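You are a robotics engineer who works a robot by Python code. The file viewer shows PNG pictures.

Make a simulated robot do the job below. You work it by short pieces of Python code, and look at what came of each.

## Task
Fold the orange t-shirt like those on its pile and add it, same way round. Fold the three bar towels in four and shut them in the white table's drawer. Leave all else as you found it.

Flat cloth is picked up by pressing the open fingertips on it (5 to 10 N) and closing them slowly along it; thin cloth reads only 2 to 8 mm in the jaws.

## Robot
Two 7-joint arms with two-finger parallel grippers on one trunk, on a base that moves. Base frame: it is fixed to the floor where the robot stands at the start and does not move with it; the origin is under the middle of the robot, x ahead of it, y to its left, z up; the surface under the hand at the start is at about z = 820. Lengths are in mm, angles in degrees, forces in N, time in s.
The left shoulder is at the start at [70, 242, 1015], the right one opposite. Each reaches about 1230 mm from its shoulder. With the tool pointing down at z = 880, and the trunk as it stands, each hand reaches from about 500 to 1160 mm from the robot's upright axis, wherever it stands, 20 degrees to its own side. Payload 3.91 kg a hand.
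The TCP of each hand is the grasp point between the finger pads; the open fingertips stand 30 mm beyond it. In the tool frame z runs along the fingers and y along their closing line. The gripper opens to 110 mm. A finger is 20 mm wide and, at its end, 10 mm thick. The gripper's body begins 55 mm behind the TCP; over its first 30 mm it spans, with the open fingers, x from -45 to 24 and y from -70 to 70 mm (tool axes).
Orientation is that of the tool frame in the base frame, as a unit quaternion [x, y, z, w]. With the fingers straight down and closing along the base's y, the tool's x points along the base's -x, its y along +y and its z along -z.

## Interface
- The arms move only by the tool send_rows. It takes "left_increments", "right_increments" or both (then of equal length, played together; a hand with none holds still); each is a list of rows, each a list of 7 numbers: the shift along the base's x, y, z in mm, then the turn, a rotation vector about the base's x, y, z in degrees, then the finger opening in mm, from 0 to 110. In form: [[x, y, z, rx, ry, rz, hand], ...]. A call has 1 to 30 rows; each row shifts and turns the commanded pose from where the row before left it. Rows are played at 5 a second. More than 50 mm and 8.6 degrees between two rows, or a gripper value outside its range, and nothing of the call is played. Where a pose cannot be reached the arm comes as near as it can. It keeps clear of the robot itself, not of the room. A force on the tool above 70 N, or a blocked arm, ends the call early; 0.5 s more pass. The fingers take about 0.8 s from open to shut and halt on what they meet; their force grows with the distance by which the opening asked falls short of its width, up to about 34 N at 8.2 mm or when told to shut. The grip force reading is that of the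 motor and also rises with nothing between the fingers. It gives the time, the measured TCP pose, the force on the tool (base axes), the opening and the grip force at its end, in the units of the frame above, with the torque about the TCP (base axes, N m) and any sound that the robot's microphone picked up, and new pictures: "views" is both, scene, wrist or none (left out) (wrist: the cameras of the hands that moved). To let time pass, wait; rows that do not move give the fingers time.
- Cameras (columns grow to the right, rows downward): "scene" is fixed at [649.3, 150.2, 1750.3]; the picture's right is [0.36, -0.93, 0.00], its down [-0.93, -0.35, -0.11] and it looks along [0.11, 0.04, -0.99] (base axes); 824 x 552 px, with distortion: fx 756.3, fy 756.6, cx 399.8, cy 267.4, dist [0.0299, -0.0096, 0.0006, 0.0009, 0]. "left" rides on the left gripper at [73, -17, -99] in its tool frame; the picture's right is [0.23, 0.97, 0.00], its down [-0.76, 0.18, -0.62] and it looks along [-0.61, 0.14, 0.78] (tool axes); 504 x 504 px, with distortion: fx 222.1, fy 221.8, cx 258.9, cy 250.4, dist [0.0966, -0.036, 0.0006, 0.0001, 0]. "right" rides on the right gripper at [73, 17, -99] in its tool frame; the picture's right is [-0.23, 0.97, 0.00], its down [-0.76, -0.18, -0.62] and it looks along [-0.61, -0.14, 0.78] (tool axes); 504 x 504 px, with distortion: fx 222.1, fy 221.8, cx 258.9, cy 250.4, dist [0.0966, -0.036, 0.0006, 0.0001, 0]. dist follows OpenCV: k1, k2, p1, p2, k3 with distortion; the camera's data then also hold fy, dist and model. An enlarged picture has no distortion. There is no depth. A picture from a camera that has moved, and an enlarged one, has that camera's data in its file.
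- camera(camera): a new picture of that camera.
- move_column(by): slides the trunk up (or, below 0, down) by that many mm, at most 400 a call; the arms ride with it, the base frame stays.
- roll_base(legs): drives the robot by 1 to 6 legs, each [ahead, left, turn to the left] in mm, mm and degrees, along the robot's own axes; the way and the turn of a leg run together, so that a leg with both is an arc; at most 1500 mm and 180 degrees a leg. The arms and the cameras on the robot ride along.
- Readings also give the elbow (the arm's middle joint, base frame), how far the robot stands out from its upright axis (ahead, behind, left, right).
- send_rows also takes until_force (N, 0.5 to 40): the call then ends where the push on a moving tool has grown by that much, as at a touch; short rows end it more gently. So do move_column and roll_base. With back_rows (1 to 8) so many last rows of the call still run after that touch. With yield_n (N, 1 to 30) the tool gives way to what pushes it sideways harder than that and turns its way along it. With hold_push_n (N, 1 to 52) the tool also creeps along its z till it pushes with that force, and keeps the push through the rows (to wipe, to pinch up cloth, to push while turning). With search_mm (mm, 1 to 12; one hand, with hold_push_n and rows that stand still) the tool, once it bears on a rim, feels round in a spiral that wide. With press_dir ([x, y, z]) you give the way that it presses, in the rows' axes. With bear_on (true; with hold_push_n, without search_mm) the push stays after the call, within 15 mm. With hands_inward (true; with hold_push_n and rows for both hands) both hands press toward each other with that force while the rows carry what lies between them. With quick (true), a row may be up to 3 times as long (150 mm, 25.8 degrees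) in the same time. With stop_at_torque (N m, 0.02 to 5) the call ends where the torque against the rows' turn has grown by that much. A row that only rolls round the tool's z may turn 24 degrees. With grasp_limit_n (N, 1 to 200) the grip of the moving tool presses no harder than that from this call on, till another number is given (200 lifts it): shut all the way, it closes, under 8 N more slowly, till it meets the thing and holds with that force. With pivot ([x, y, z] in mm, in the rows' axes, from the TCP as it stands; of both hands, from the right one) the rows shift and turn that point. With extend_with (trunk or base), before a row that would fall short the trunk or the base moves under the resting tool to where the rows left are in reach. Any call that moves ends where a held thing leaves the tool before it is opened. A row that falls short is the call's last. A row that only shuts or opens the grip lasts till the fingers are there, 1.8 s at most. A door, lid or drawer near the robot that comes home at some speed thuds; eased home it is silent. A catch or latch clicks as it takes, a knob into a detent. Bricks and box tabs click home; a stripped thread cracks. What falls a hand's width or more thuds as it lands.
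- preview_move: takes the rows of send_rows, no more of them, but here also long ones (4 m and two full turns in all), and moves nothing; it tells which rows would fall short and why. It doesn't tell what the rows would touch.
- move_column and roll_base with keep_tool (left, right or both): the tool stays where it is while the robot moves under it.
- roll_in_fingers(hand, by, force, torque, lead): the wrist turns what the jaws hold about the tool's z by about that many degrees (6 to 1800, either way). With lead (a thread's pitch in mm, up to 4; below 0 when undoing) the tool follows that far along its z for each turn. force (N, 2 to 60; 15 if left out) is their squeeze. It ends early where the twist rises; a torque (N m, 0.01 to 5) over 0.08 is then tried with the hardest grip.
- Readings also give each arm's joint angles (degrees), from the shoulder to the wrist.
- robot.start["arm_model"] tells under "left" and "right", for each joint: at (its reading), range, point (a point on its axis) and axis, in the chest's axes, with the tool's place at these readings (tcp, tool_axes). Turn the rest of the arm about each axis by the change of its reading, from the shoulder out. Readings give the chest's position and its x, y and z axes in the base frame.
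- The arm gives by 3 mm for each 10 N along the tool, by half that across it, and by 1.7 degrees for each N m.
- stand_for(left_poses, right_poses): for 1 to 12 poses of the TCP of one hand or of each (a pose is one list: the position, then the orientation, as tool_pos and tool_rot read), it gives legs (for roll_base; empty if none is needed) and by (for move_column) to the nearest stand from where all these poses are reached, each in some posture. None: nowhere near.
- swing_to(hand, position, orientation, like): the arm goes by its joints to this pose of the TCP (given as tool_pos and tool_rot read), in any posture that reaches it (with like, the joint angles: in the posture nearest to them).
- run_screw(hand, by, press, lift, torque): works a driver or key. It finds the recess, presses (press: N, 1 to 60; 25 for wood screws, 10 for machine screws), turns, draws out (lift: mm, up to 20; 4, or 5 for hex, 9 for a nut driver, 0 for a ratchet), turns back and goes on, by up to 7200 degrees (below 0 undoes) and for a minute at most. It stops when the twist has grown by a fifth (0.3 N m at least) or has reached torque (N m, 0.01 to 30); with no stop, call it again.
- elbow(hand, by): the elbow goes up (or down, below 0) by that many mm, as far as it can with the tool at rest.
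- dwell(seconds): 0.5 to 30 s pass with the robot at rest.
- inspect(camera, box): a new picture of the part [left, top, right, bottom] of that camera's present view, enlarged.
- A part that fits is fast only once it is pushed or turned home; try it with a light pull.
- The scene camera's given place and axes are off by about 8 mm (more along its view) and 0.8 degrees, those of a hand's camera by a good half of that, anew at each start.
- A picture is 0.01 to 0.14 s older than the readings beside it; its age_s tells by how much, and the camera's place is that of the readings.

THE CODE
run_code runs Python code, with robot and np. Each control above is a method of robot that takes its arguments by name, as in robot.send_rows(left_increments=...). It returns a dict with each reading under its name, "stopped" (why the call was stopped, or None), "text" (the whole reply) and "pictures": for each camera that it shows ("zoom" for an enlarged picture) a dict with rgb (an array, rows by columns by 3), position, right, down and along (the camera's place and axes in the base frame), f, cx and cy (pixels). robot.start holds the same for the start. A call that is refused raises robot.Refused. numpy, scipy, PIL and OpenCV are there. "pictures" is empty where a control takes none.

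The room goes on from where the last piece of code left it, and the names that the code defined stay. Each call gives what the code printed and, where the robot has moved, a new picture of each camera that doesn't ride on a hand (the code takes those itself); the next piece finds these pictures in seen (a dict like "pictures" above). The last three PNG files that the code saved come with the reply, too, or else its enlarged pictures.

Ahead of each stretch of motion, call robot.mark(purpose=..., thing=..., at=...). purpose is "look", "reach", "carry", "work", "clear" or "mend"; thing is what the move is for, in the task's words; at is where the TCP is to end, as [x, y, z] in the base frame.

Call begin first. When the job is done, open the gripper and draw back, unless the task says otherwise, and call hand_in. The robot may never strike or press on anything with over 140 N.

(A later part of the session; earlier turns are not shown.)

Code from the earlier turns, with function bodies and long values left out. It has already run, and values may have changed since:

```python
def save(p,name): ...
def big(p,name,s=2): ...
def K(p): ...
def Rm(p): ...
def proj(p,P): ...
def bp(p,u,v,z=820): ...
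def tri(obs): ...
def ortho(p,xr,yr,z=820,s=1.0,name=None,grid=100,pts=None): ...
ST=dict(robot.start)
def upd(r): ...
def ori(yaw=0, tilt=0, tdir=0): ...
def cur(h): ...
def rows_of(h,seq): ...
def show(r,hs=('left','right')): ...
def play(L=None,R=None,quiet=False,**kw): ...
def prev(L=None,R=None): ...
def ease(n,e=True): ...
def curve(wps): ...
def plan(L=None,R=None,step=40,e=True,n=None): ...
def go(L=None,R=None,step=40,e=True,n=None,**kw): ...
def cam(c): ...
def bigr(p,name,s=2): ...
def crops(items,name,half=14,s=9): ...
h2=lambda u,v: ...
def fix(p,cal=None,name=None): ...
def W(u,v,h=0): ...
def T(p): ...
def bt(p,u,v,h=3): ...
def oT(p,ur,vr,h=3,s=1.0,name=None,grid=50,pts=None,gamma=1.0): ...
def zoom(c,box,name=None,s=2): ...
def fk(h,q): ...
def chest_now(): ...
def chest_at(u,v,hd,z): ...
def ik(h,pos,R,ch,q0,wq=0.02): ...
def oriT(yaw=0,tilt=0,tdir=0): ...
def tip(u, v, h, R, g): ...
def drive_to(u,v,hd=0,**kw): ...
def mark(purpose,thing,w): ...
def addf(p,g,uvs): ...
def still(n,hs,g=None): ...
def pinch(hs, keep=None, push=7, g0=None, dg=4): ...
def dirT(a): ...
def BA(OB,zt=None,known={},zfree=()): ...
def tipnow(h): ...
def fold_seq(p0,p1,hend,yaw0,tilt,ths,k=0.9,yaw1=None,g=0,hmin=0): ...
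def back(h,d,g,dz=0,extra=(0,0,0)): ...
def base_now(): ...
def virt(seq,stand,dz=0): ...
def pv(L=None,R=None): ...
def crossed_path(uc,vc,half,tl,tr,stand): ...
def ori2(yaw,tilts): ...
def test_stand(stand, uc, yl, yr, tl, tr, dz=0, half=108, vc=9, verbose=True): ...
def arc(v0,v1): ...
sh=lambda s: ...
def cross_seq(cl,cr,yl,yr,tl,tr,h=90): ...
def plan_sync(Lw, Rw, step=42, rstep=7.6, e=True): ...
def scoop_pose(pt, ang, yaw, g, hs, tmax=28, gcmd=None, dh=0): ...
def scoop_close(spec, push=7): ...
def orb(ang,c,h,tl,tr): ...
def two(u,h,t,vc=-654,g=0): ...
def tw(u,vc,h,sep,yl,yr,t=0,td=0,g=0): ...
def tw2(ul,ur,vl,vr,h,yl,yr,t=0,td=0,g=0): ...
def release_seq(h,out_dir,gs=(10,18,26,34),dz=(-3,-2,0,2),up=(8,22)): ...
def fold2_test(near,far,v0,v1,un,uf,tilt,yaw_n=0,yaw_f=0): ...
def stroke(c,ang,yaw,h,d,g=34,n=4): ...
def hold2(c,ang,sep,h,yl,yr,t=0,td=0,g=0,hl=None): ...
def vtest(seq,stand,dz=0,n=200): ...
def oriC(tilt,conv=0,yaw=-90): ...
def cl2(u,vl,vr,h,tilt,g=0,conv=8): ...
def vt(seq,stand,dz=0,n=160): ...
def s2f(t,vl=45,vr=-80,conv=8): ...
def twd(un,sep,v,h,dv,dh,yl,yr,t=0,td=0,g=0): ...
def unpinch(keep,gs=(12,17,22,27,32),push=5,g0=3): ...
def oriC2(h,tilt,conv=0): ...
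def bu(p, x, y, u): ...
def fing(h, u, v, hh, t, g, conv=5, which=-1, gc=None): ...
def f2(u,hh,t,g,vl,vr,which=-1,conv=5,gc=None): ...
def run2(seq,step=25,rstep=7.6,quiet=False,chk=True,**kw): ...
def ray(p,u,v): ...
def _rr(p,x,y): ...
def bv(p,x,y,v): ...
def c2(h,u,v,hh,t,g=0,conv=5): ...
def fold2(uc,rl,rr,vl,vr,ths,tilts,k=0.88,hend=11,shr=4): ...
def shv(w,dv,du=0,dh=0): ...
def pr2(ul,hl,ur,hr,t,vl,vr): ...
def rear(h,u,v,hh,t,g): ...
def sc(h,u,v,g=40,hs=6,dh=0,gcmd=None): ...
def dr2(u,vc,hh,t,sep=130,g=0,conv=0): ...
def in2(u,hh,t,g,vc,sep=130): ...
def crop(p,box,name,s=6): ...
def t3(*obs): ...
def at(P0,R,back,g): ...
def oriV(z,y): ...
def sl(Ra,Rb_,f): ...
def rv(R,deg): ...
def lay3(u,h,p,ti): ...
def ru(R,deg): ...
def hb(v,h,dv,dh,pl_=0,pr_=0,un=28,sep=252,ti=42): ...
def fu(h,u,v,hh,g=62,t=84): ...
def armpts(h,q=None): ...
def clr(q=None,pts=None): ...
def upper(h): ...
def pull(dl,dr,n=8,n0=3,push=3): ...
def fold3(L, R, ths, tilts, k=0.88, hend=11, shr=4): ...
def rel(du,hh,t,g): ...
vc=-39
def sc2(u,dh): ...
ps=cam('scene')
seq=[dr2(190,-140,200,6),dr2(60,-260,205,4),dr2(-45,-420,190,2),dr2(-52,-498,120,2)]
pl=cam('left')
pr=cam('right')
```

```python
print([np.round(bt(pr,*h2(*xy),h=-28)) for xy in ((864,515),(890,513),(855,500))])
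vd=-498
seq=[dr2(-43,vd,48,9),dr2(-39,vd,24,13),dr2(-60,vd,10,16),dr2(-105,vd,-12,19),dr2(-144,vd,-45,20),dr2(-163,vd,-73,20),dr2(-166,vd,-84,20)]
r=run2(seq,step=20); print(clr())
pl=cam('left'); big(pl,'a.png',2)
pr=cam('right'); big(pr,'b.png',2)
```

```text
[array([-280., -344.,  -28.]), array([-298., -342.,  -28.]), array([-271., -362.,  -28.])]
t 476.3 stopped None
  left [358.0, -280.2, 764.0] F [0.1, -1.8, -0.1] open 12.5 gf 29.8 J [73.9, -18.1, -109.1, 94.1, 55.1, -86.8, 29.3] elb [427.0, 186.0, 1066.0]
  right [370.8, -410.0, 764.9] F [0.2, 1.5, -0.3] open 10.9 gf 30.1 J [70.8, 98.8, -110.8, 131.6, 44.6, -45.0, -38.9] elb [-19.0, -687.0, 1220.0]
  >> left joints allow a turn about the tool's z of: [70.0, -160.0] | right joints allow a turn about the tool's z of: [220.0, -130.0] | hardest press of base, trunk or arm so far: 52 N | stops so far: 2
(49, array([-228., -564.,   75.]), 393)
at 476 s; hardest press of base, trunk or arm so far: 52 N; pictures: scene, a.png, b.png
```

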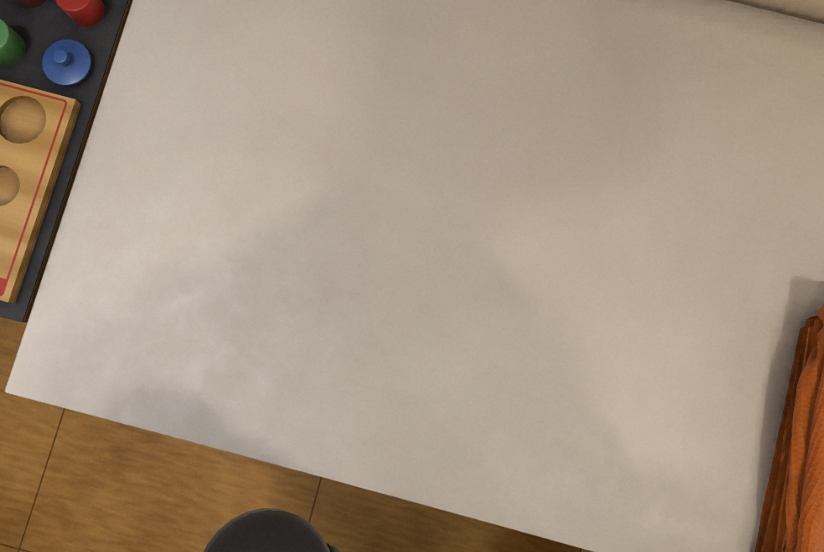

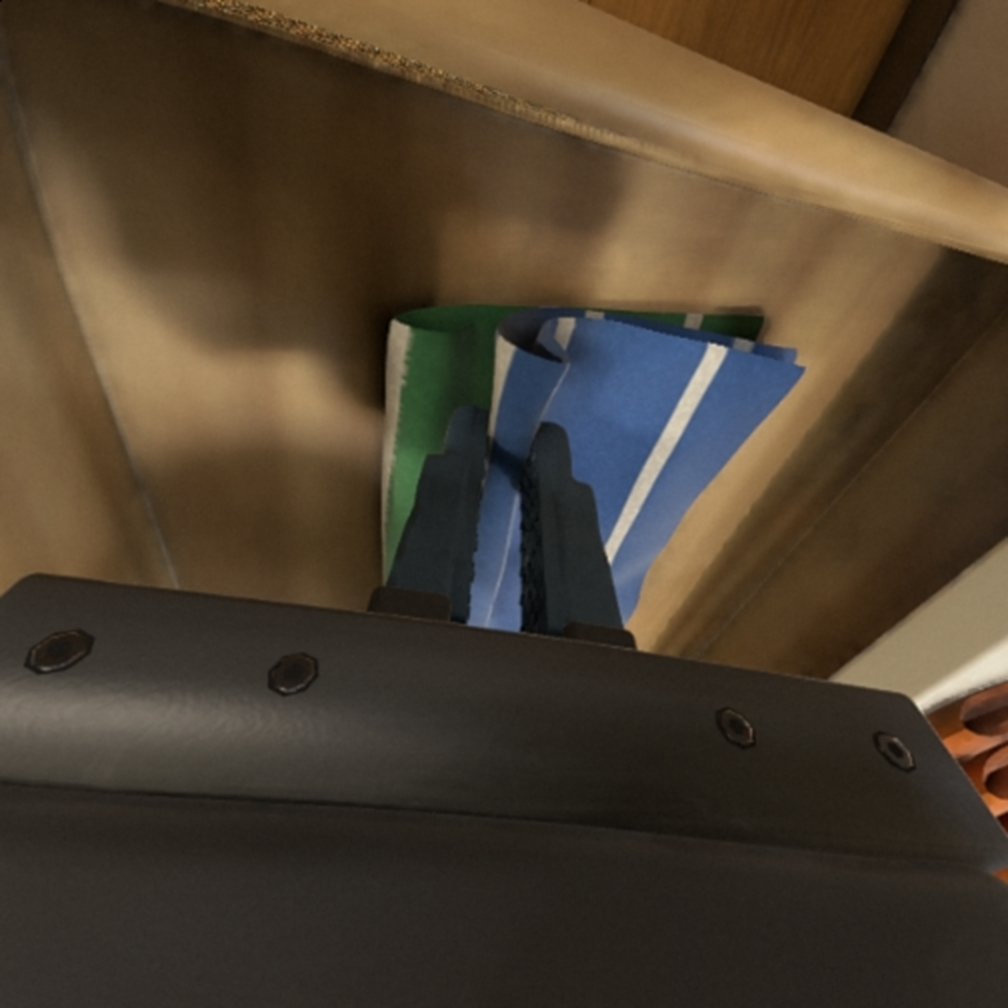

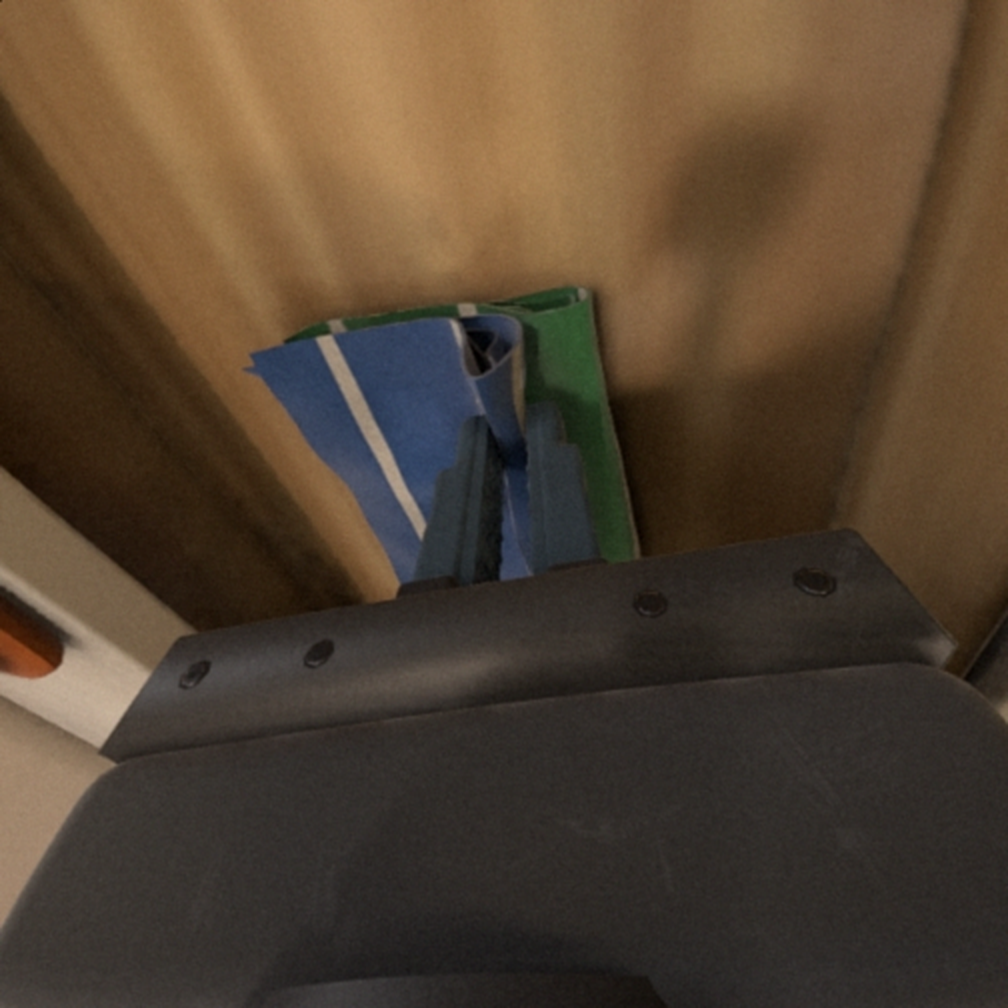

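```python
r=run2([dr2(-172,vd,-95,14)],step=8,quiet=True); print(r['stopped'],ST['left_force'],ST['right_force'],tipnow('left'),tipnow('right'))
seq=[in2(-166,-94,12,17,vd),in2(-166,-94,9,27,vd),in2(-167,-94,6,37,vd),in2(-180,-91,2,37,vd),in2(-184,-72,0,37,vd),in2(-168,-10,0,37,vd)]
mark('clear','blue bar towel',seq[-1][0])
r=run2(seq,step=14); print(clr())
pl=cam('left'); big(pl,'a.png',2)
pr=cam('right'); big(pr,'b.png',2)
```

```text
None [0.1, -0.9, 0.1] [0.5, 0.6, -0.1] [-172.  -433.3  -94.8] [-171.7 -563.4  -95.7]
t 479.8 stopped None
  left [348.3, -282.1, 839.9] F [-0.1, -0.5, -0.3] open 37.1 gf 0.0 J [72.9, -14.7, -97.5, 94.4, 73.0, -88.1, 20.4] elb [434.0, 215.0, 1061.0]
  right [361.2, -410.9, 840.7] F [0.3, 0.5, -0.6] open 36.7 gf 0.1 J [75.5, 98.8, -101.5, 132.1, 73.1, -69.7, -54.0] elb [-16.0, -687.0, 1221.0]
  >> left joints allow a turn about the tool's z of: [190.0, -160.0] | right joints allow a turn about the tool's z of: [220.0, -110.0] | hardest press of base, trunk or arm so far: 52 N | stops so far: 2
(132, array([-192., -564.,  158.]), 394)
at 480 s; hardest press of base, trunk or arm so far: 52 N; pictures: scene, a.png, b.png
```

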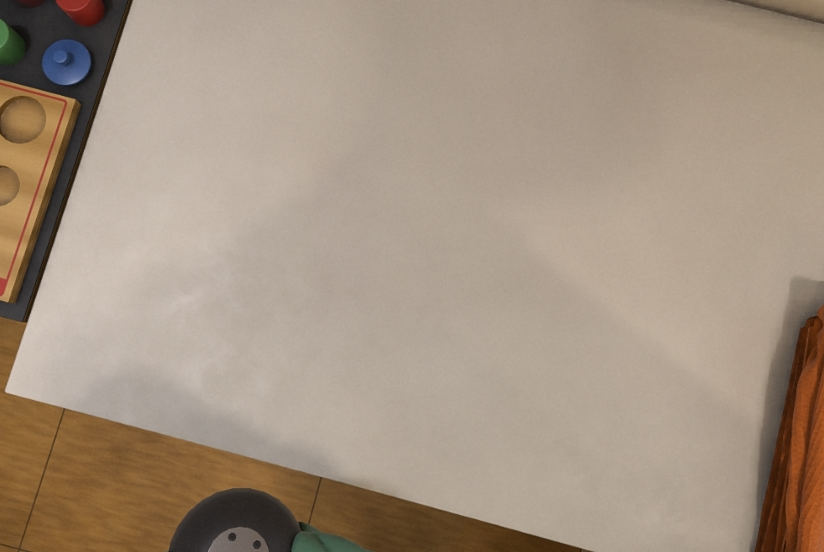

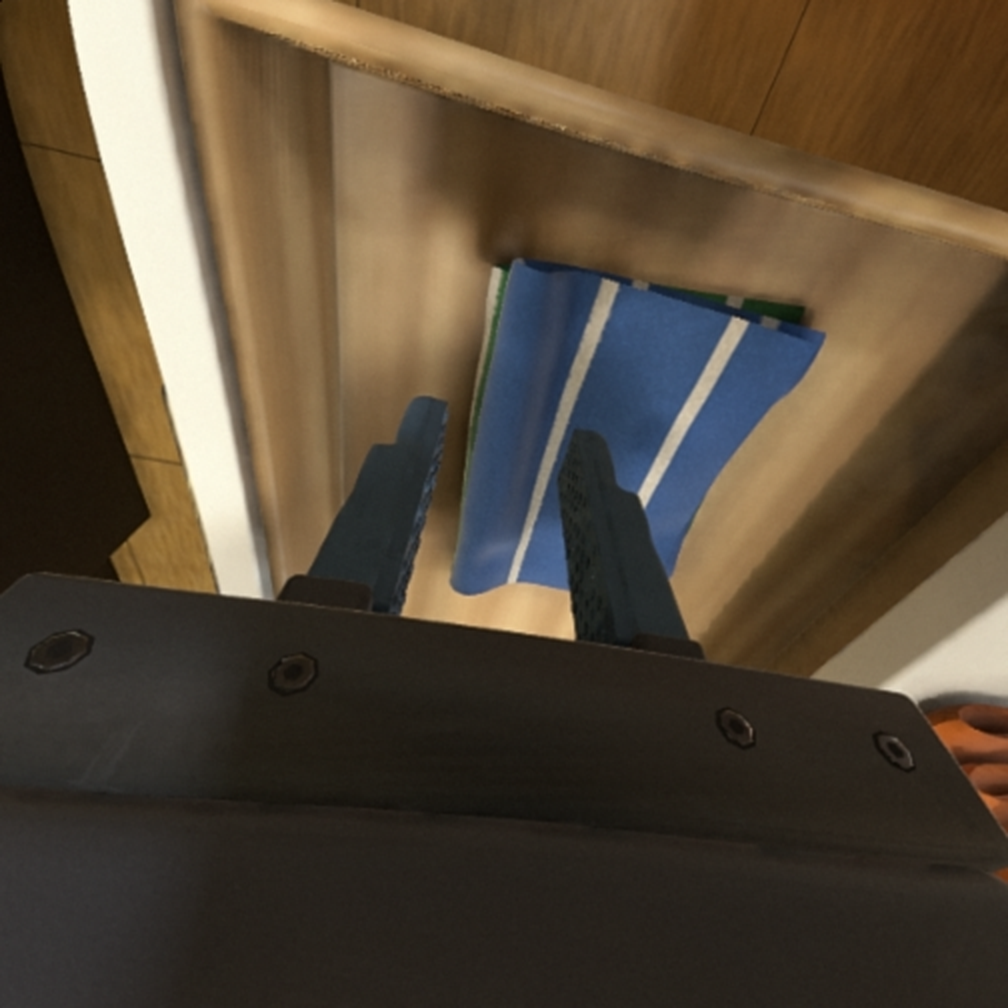

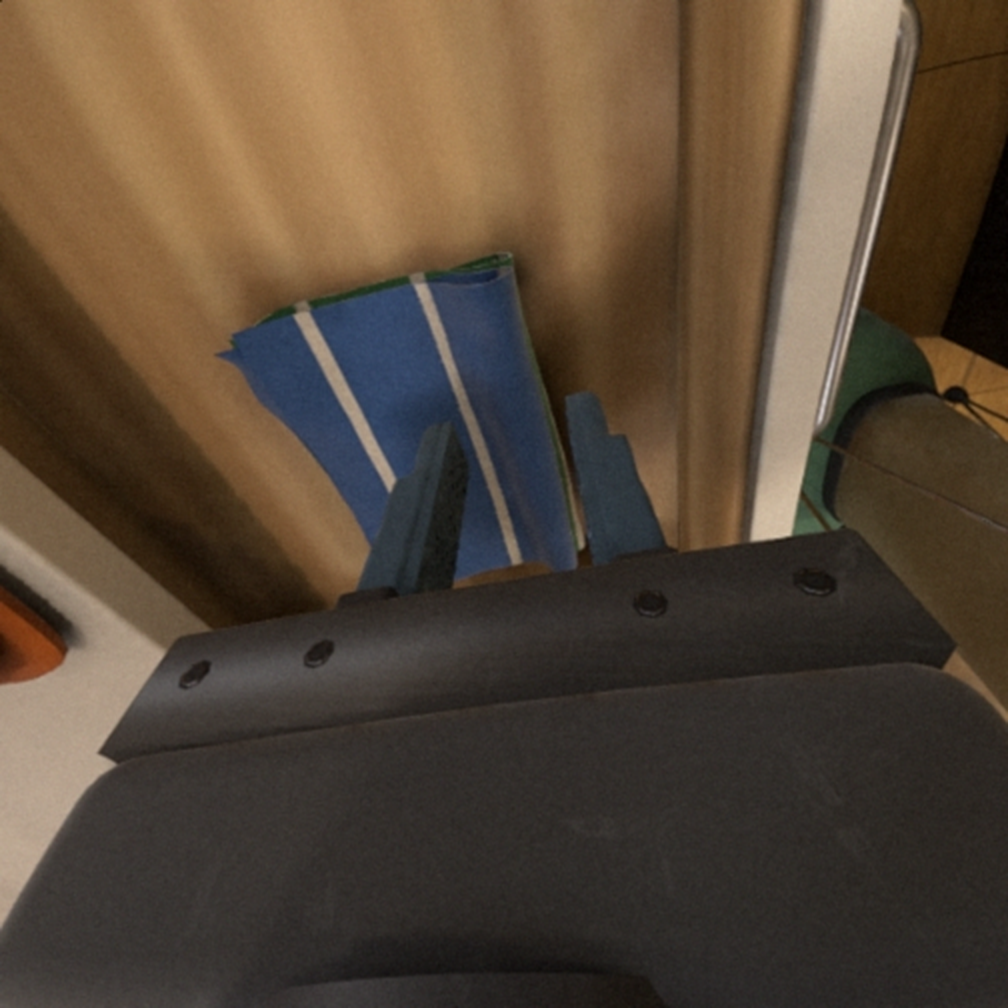

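```python
zl=zoom('left',[220,100,430,310],'a.png',2); zr=zoom('right',[95,100,305,310],'b.png',2)
oT(pr,(-280,0),(-650,-350),-95,3,'c.png')
```

```text
at 480 s; hardest press of base, trunk or arm so far: 52 N; pictures: a.png, b.png, c.png
```

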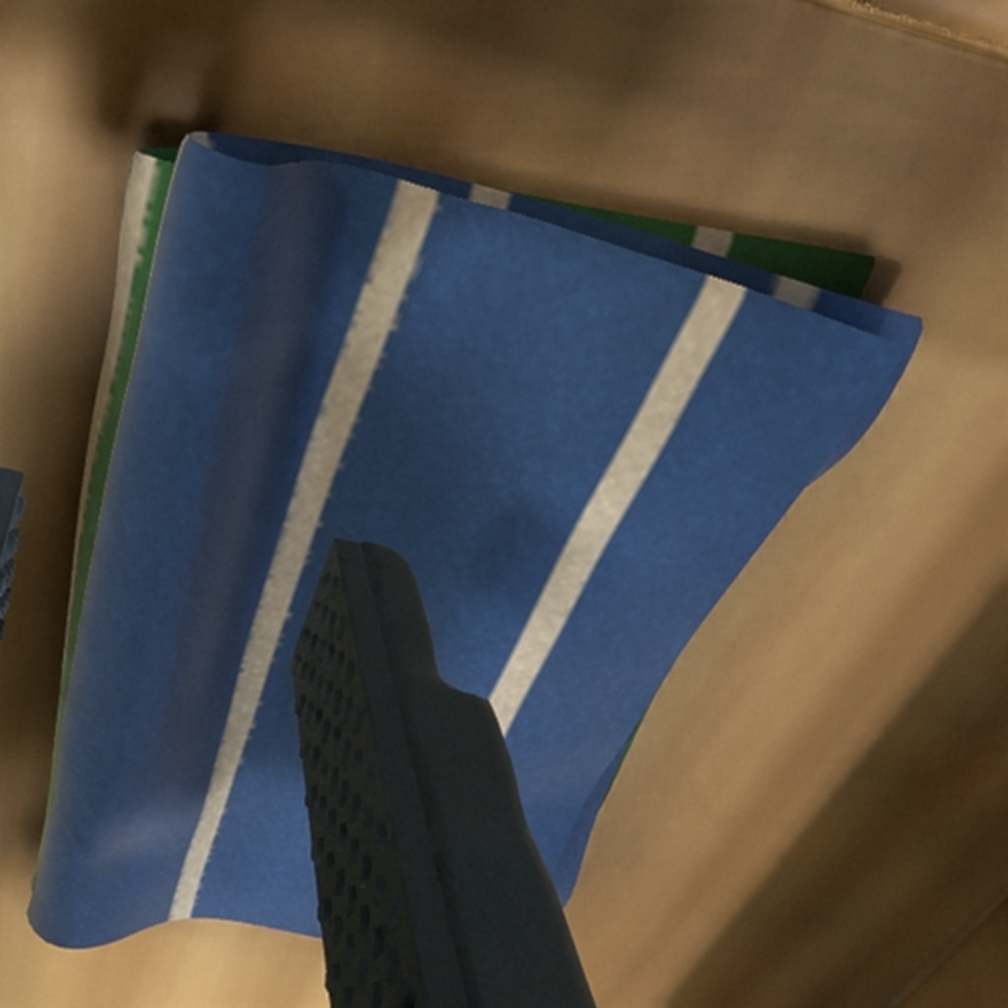

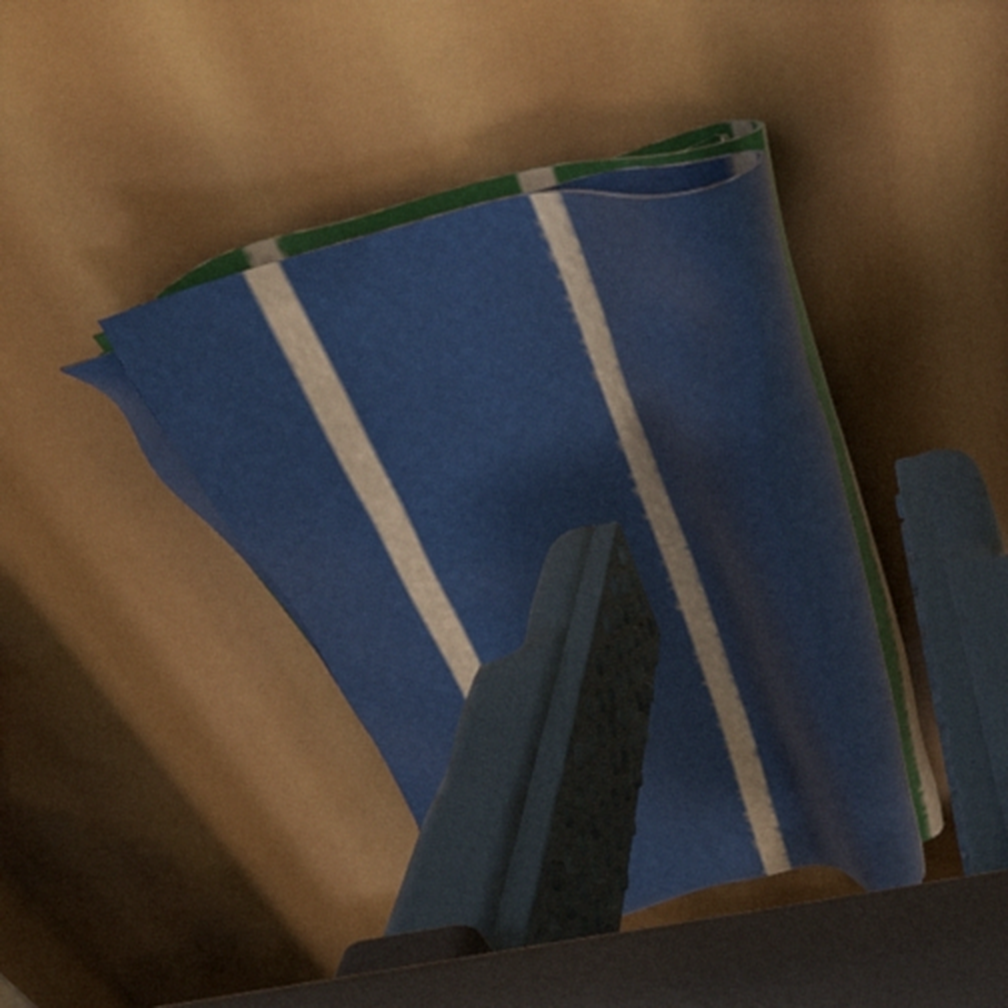

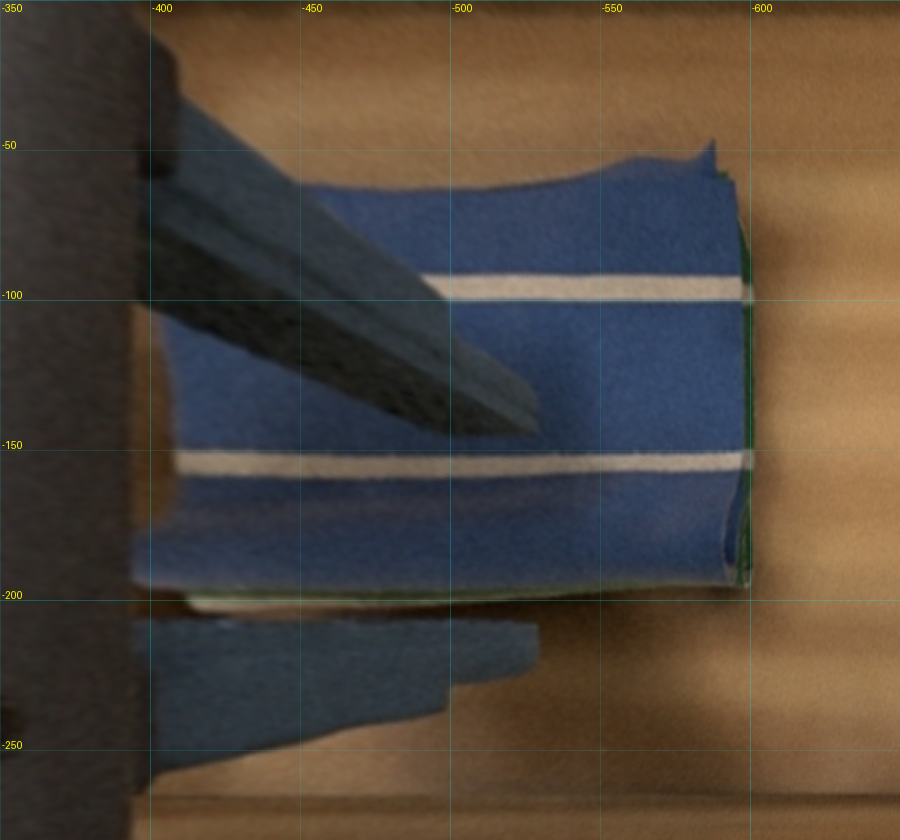

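```python
seq=[(tip(-150,-400,90,oriT(-90),37),tip(-140,-570,90,oriT(90,6,0),37)),
     (tip(-80,-230,230,oriT(-90),40),tip(-20,-600,210,oriT(90,20,0),40)),
     (tip(-40,-60,270,oriT(-90),40),tip(70,-630,230,oriT(90,28,0),40))]
mark('reach','grey bar towel',W(470,-690,230))
r=run2(seq,step=42); print(clr())
print(ST['text'])
```

```text
t 483.3 stopped None
  left [455.5, 104.7, 1119.9] F [-0.1, -0.4, -0.4] open 40.2 gf 0.1 J [89.6, 26.9, -78.0, 121.7, 95.5, -99.9, 5.1] elb [404.0, 600.0, 1222.0]
  right [609.7, -453.4, 1075.7] F [0.3, 0.2, -0.2] open 39.8 gf 0.1 J [89.0, 90.5, -85.2, 115.2, 79.2, -68.1, -63.1] elb [64.0, -680.0, 1220.0]
  >> left joints allow a turn about the tool's z of: [170.0, -170.0] | right joints allow a turn about the tool's z of: [230.0, -100.0] | hardest press of base, trunk or arm so far: 52 N | stops so far: 2
(353, array([ -14., -633.,  379.]), 396)
clock: 483.3
left_tool_pos: [455.5, 104.7, 1119.9]
left_tool_rot: [0.671, 0.741, -0.001, 0.001]
left_force: [-0.1, -0.4, -0.4]
left_torque: [0.05, -0.02, -0.01]
left_opening: 40.2
left_grasp_force: 0.1
left_joint angles: [89.6, 26.9, -78.0, 121.7, 95.5, -99.9, 5.1]
left_elbow: [404.0, 600.0, 1222.0]
right_tool_pos: [609.7, -453.4, 1075.7]
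right_tool_rot: [0.719, -0.652, 0.16, -0.177]
right_force: [0.3, 0.2, -0.2]
right_torque: [-0.04, 0.03, 0.0]
right_opening: 39.8
right_grasp_force: 0.1
right_joint angles: [89.0, 90.5, -85.2, 115.2, 79.2, -68.1, -63.1]
right_elbow: [64.0, -680.0, 1220.0]
left joints allow a turn about the tool's z of: [170.0, -170.0]
right joints allow a turn about the tool's z of: [230.0, -100.0]
trunk travel left (down, up): [-663.0, 277.0]
robot x, y, heading: [-114.3, 89.5, 5.8]
stands out: [710.0, 270.0, 530.0, 870.0]
chest position: [-106.6, 86.1, 1217.2]
chest axes: [[0.995, 0.1, -0.0077], [-0.0999, 0.995, 0.0038], [0.0081, -0.0031, 1.0]]
hardest press of base, trunk or arm so far: 52 N
stops so far: 2
at 483 s; hardest press of base, trunk or arm so far: 52 N; pictures: scene
```

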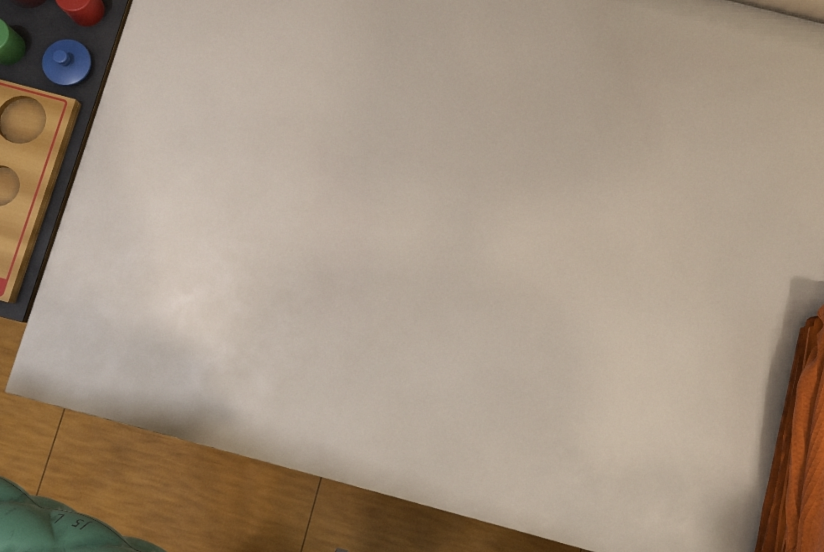

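```python
g0=cam('right')
r=drive_to(-390,-60); print(ST['stands out'],tipnow('right'),tipnow('left'))
g1=cam('right'); big(g1,'a.png',2)
oT(g1,(330,660),(-850,-550),15,3,'b.png')
```

```text
leg [218.5760264336077, -43.345244559597226, 0.05000000000001137] now [-391.1  -64.9    0. ] -0.25 None
[710.0, 270.0, 530.0, 870.0] [ 291.8 -673.5  228.5] [ 181.  -103.4  269.7]
at 486 s; hardest press of base, trunk or arm so far: 52 N; pictures: scene, a.png, b.png
```

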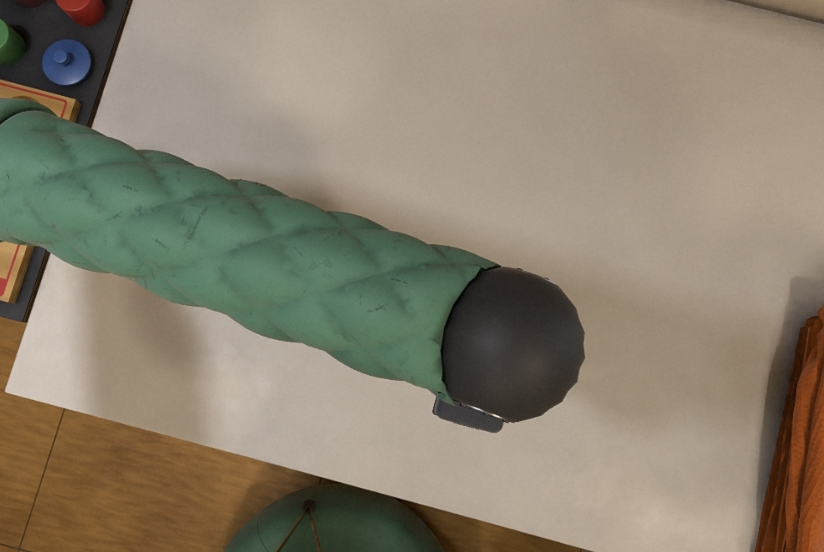

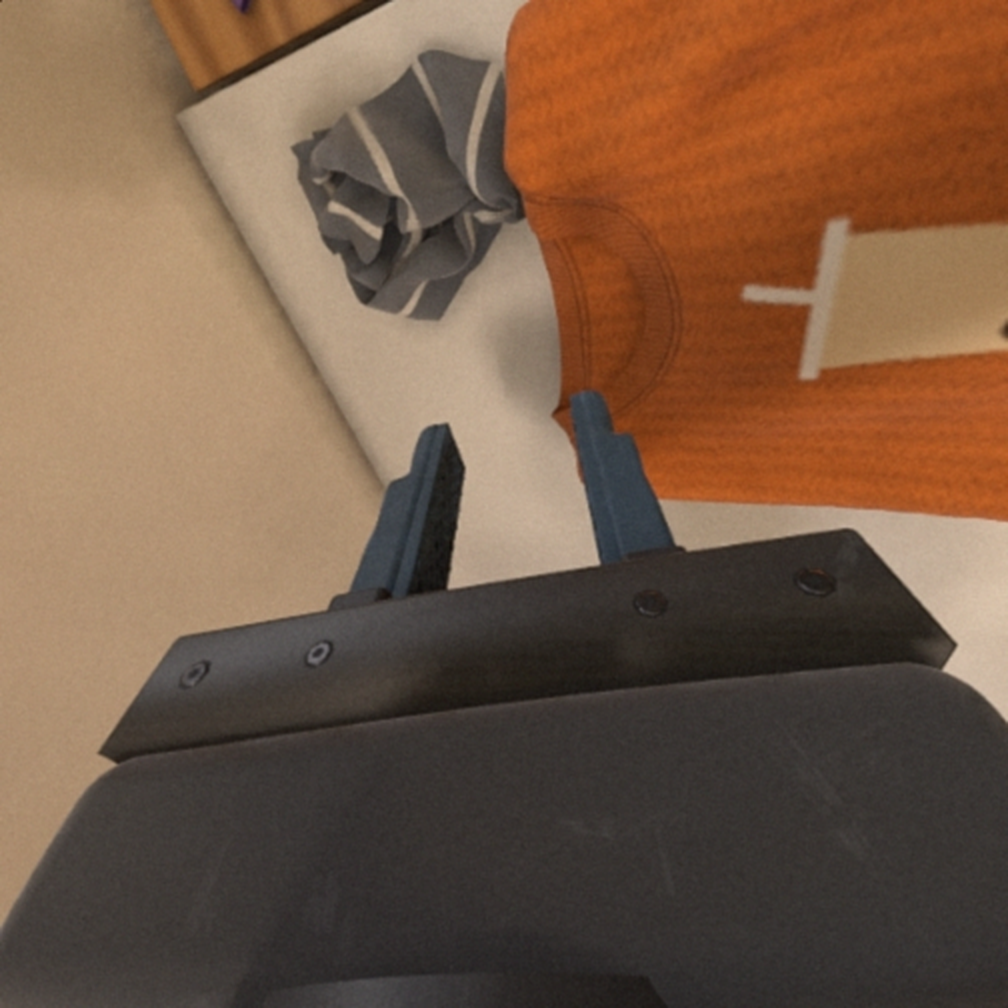

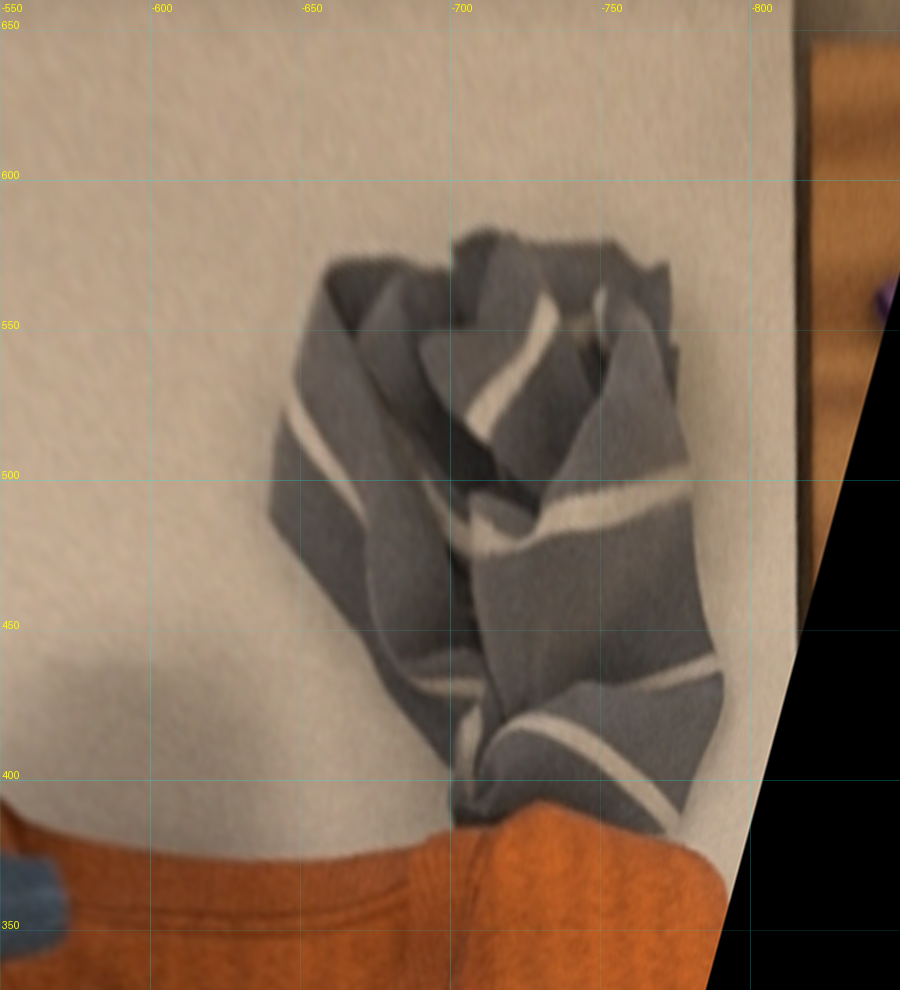

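```python
gz1=zoom('right',[130,15,280,165],'a.png',2)
R1=[tip(430,-695,190,oriT(90,16,0),40),tip(530,-700,130,oriT(90,4,0),40)]
L1=[cur('left')]*2
r=run2(list(zip(L1,R1)),step=40)
g2=cam('right'); big(g2,'b.png',2)
oT(g2,(330,660),(-850,-550),15,3,'c.png')
```

```text
t 488.6 stopped None
  left [679.3, 83.8, 1119.8] F [0.1, -0.1, -0.3] open 40.2 gf 0.0 J [89.8, 26.8, -77.9, 121.9, 95.7, -100.0, 5.5] elb [627.0, 578.0, 1223.0]
  right [1085.4, -474.4, 980.4] F [0.4, 0.5, -0.4] open 39.8 gf 0.1 J [87.2, 57.0, -89.4, 65.8, 88.7, -83.4, -81.1] elb [568.0, -563.0, 1201.0]
  >> left joints allow a turn about the tool's z of: [170.0, -170.0] | right joints allow a turn about the tool's z of: [250.0, -90.0] | hardest press of base, trunk or arm so far: 52 N | stops so far: 2
at 489 s; hardest press of base, trunk or arm so far: 52 N; pictures: scene, a.png, b.png, c.png
```

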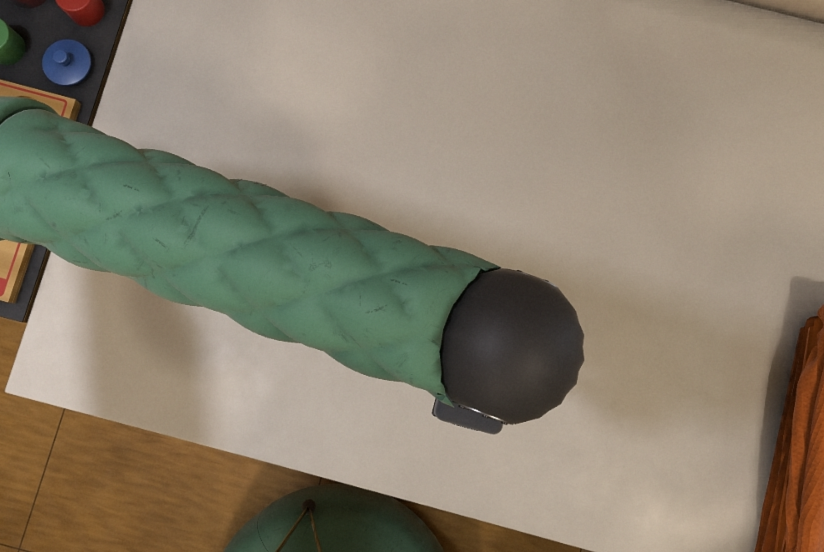

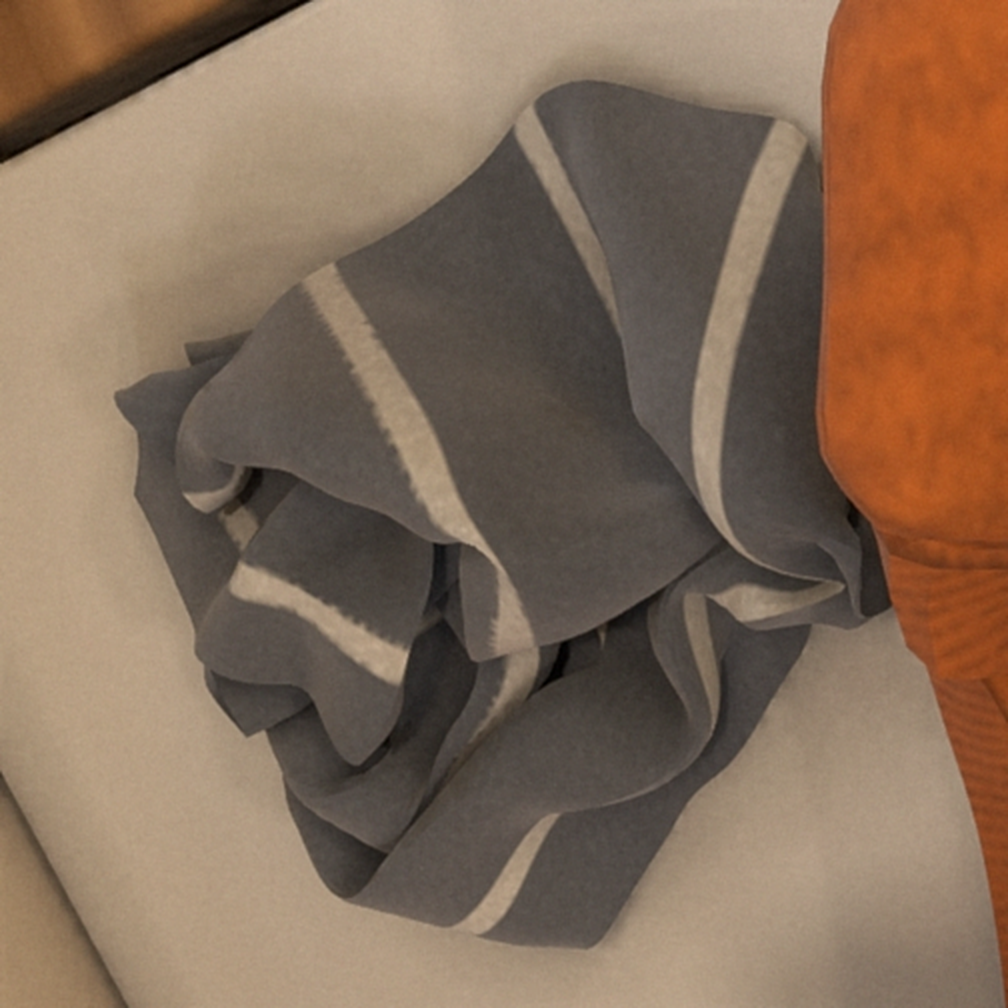

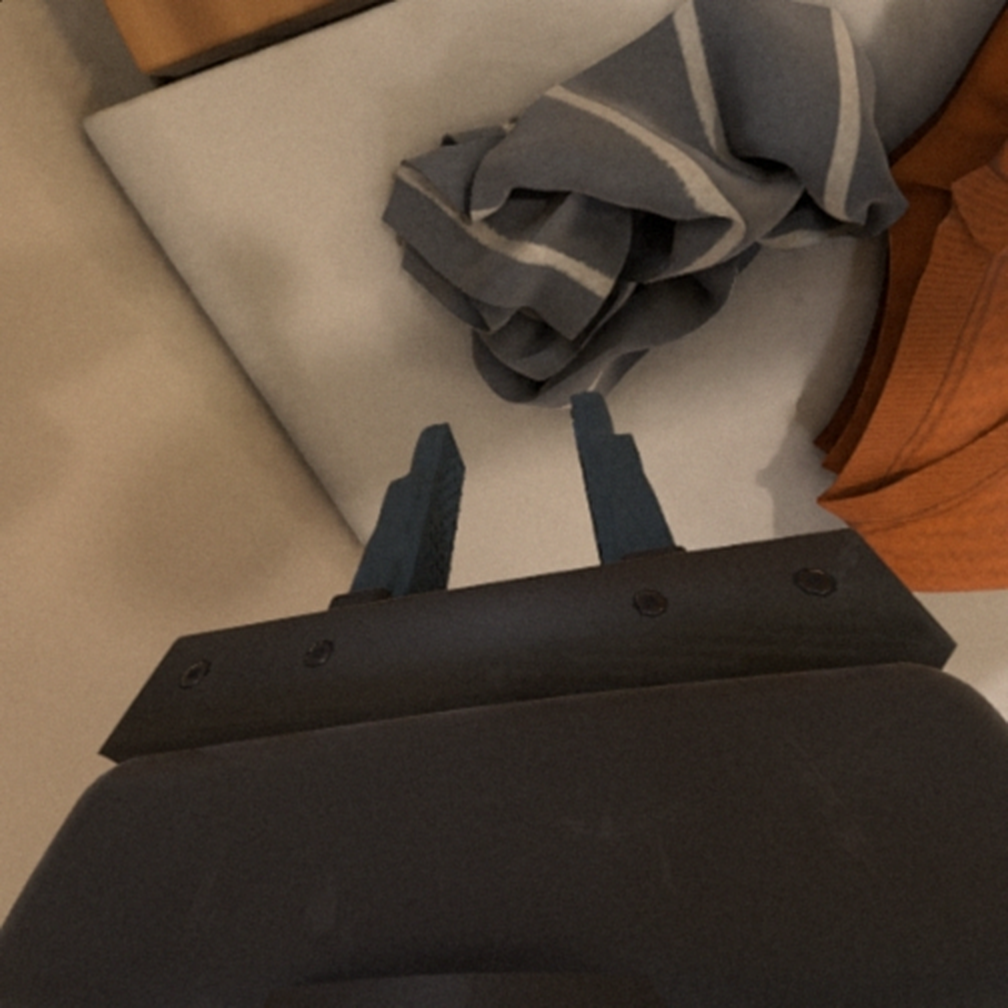

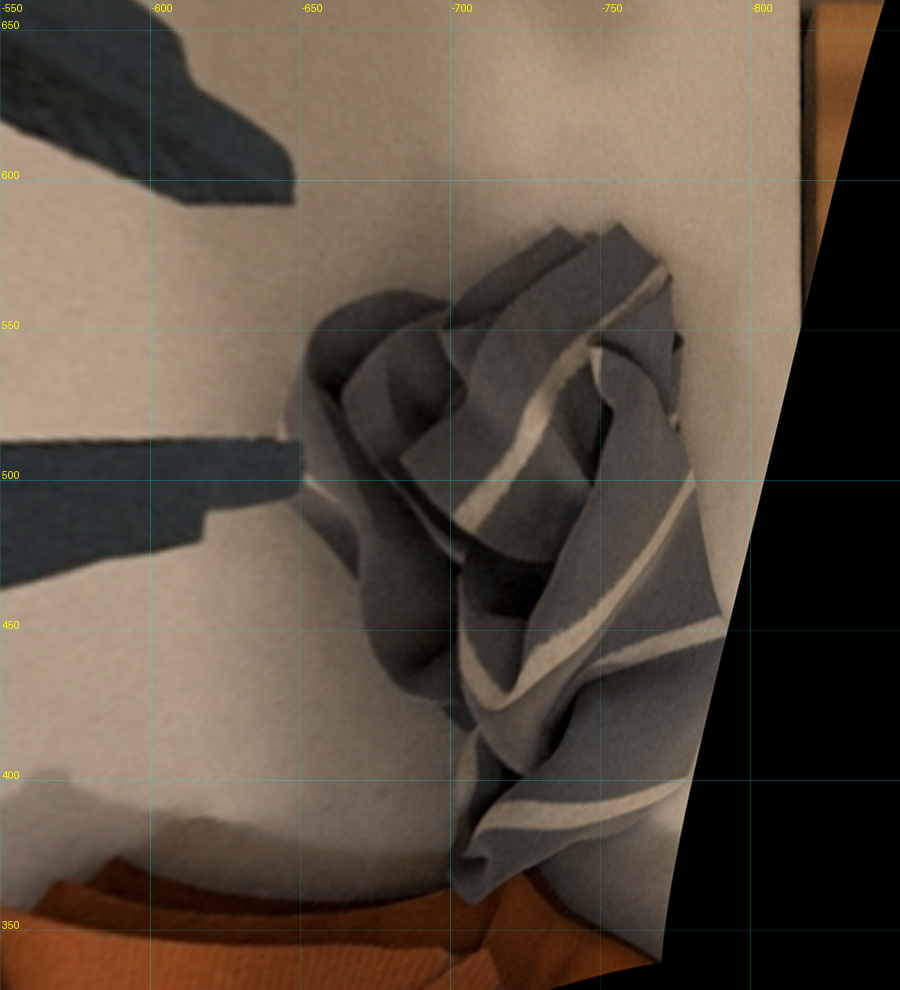

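```python
gz2=zoom('right',[180,50,350,220],'a.png',2)
gz3=zoom('right',[260,0,470,210],'b.png',2)
```

```text
at 489 s; hardest press of base, trunk or arm so far: 52 N; pictures: a.png, b.png
```

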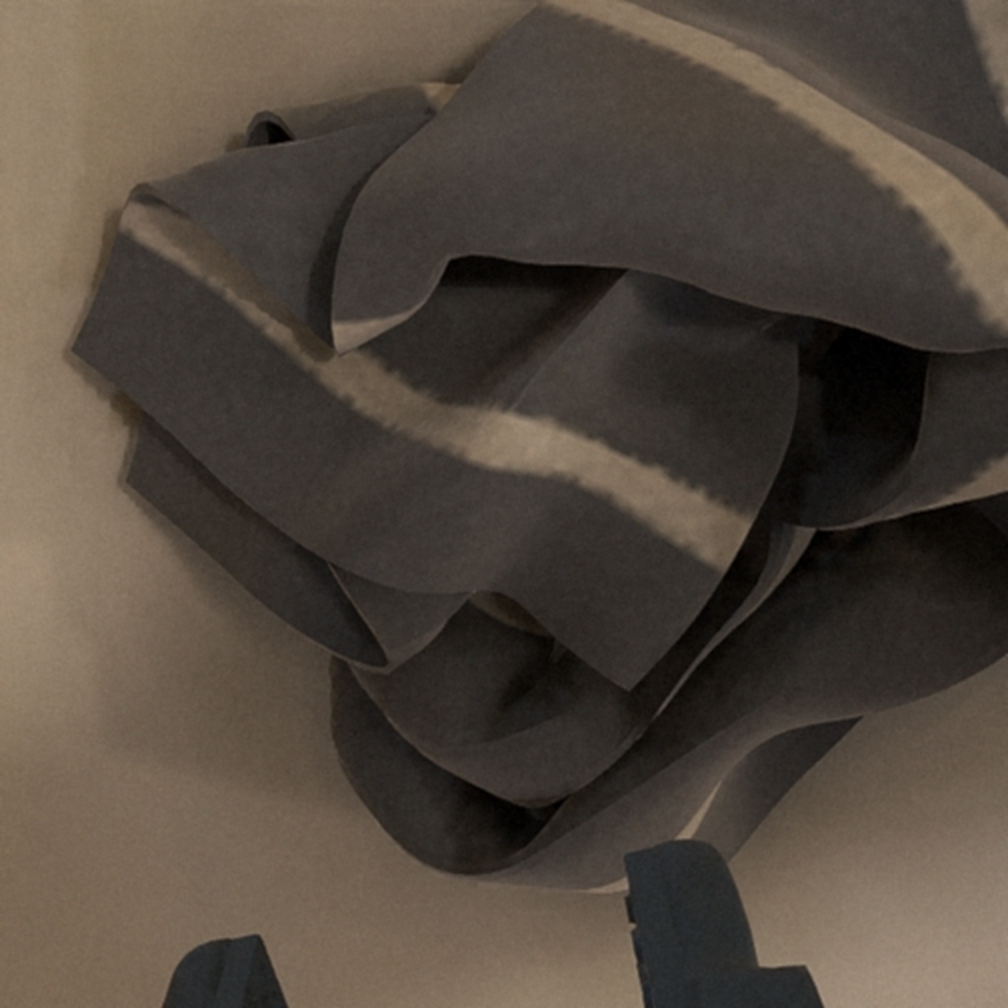

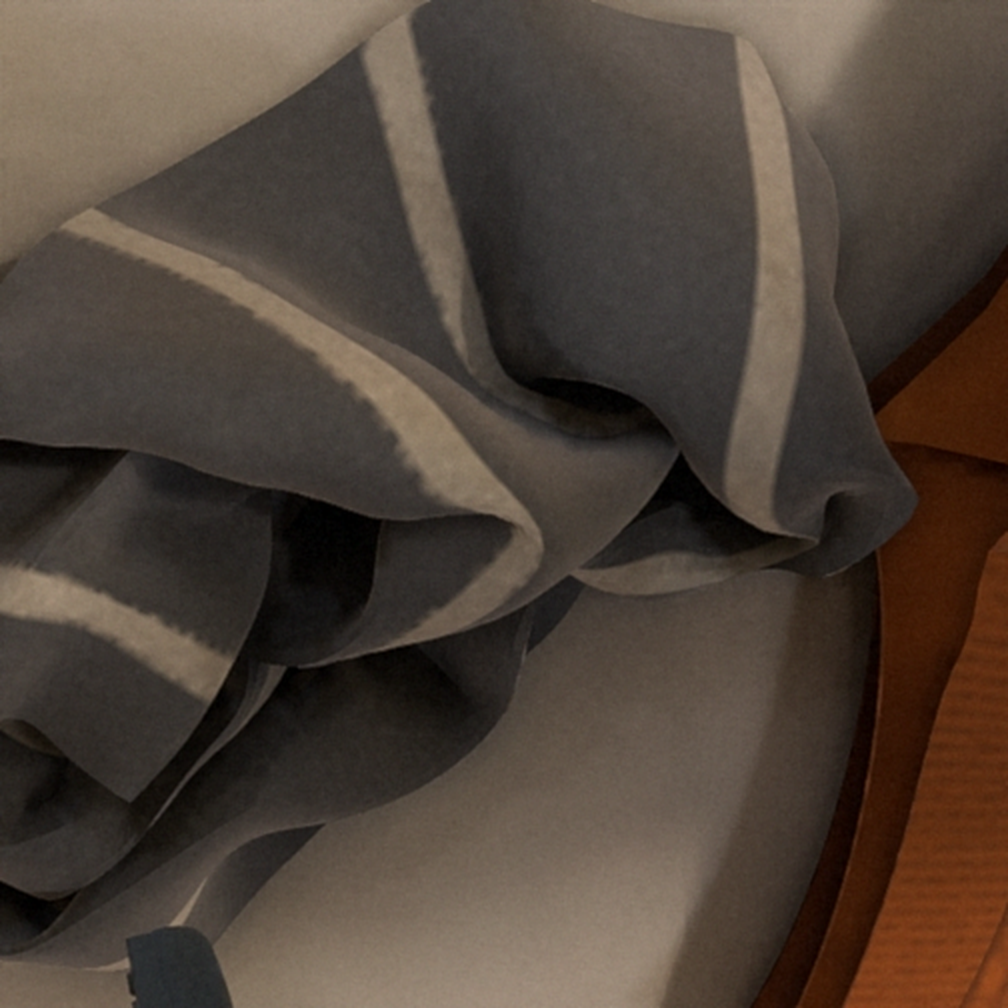

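```python
C=t3((gz1,360,765),(gz2,630,690)); print('corner',C)
for nm,a,b in (('stripe end lo',(400,683),(722,570)),('stripe end hi',(408,648),(755,515)),('long bend',(303,688),(480,590)),('stripe bend',(238,578),(492,440)),('short far',(433,545),(798,345)),('long low',(210,668),(335,565)),('fold tip',(248,736),(388,668)),('lower fold',(345,897),(470,872)),('mid fold',(385,850),(540,807)),('top ridge',(480,660),(1008,345))):
    print(nm,t3((gz1,*a),(gz2,*b)))
print(t3((gz1,480,660),(gz3,520,520)), t3((gz1,862,622),(gz3,915,500)))
```

```text
corner (array([ 505.9, -695.9,   50.7]), array([0.4, 0.4]))
stripe end lo (array([ 489.6, -709.4,   46. ]), array([0.3, 0.3]))
stripe end hi (array([ 484.1, -715.7,   45.5]), array([0.6, 0.6]))
long bend (array([ 527.3, -711.5,   37.5]), array([0.7, 0.7]))
stripe bend (array([ 519.5, -735.2,   50.5]), array([0.3, 0.3]))
short far (array([ 475.3, -733.1,   36.3]), array([2., 2.]))
long low (array([ 548.2, -720.7,   42.5]), array([1.5, 1.5]))
fold tip (array([ 543.8, -705. ,   44.4]), array([0.6, 0.6]))
lower fold (array([ 539.8, -664.8,   40.1]), array([0.3, 0.3]))
mid fold (array([ 525.2, -672.9,   35.2]), array([0.2, 0.2]))
top ridge (array([ 452. , -722.7,   58.9]), array([10.5, 10.5]))
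(array([ 443.9, -722.7,   68.3]), array([9.3, 9.3])) (array([ 374.7, -709.4,   42.1]), array([5.8, 5.8]))
at 489 s; hardest press of base, trunk or arm so far: 52 N; pictures: none, as the robot has not moved
```

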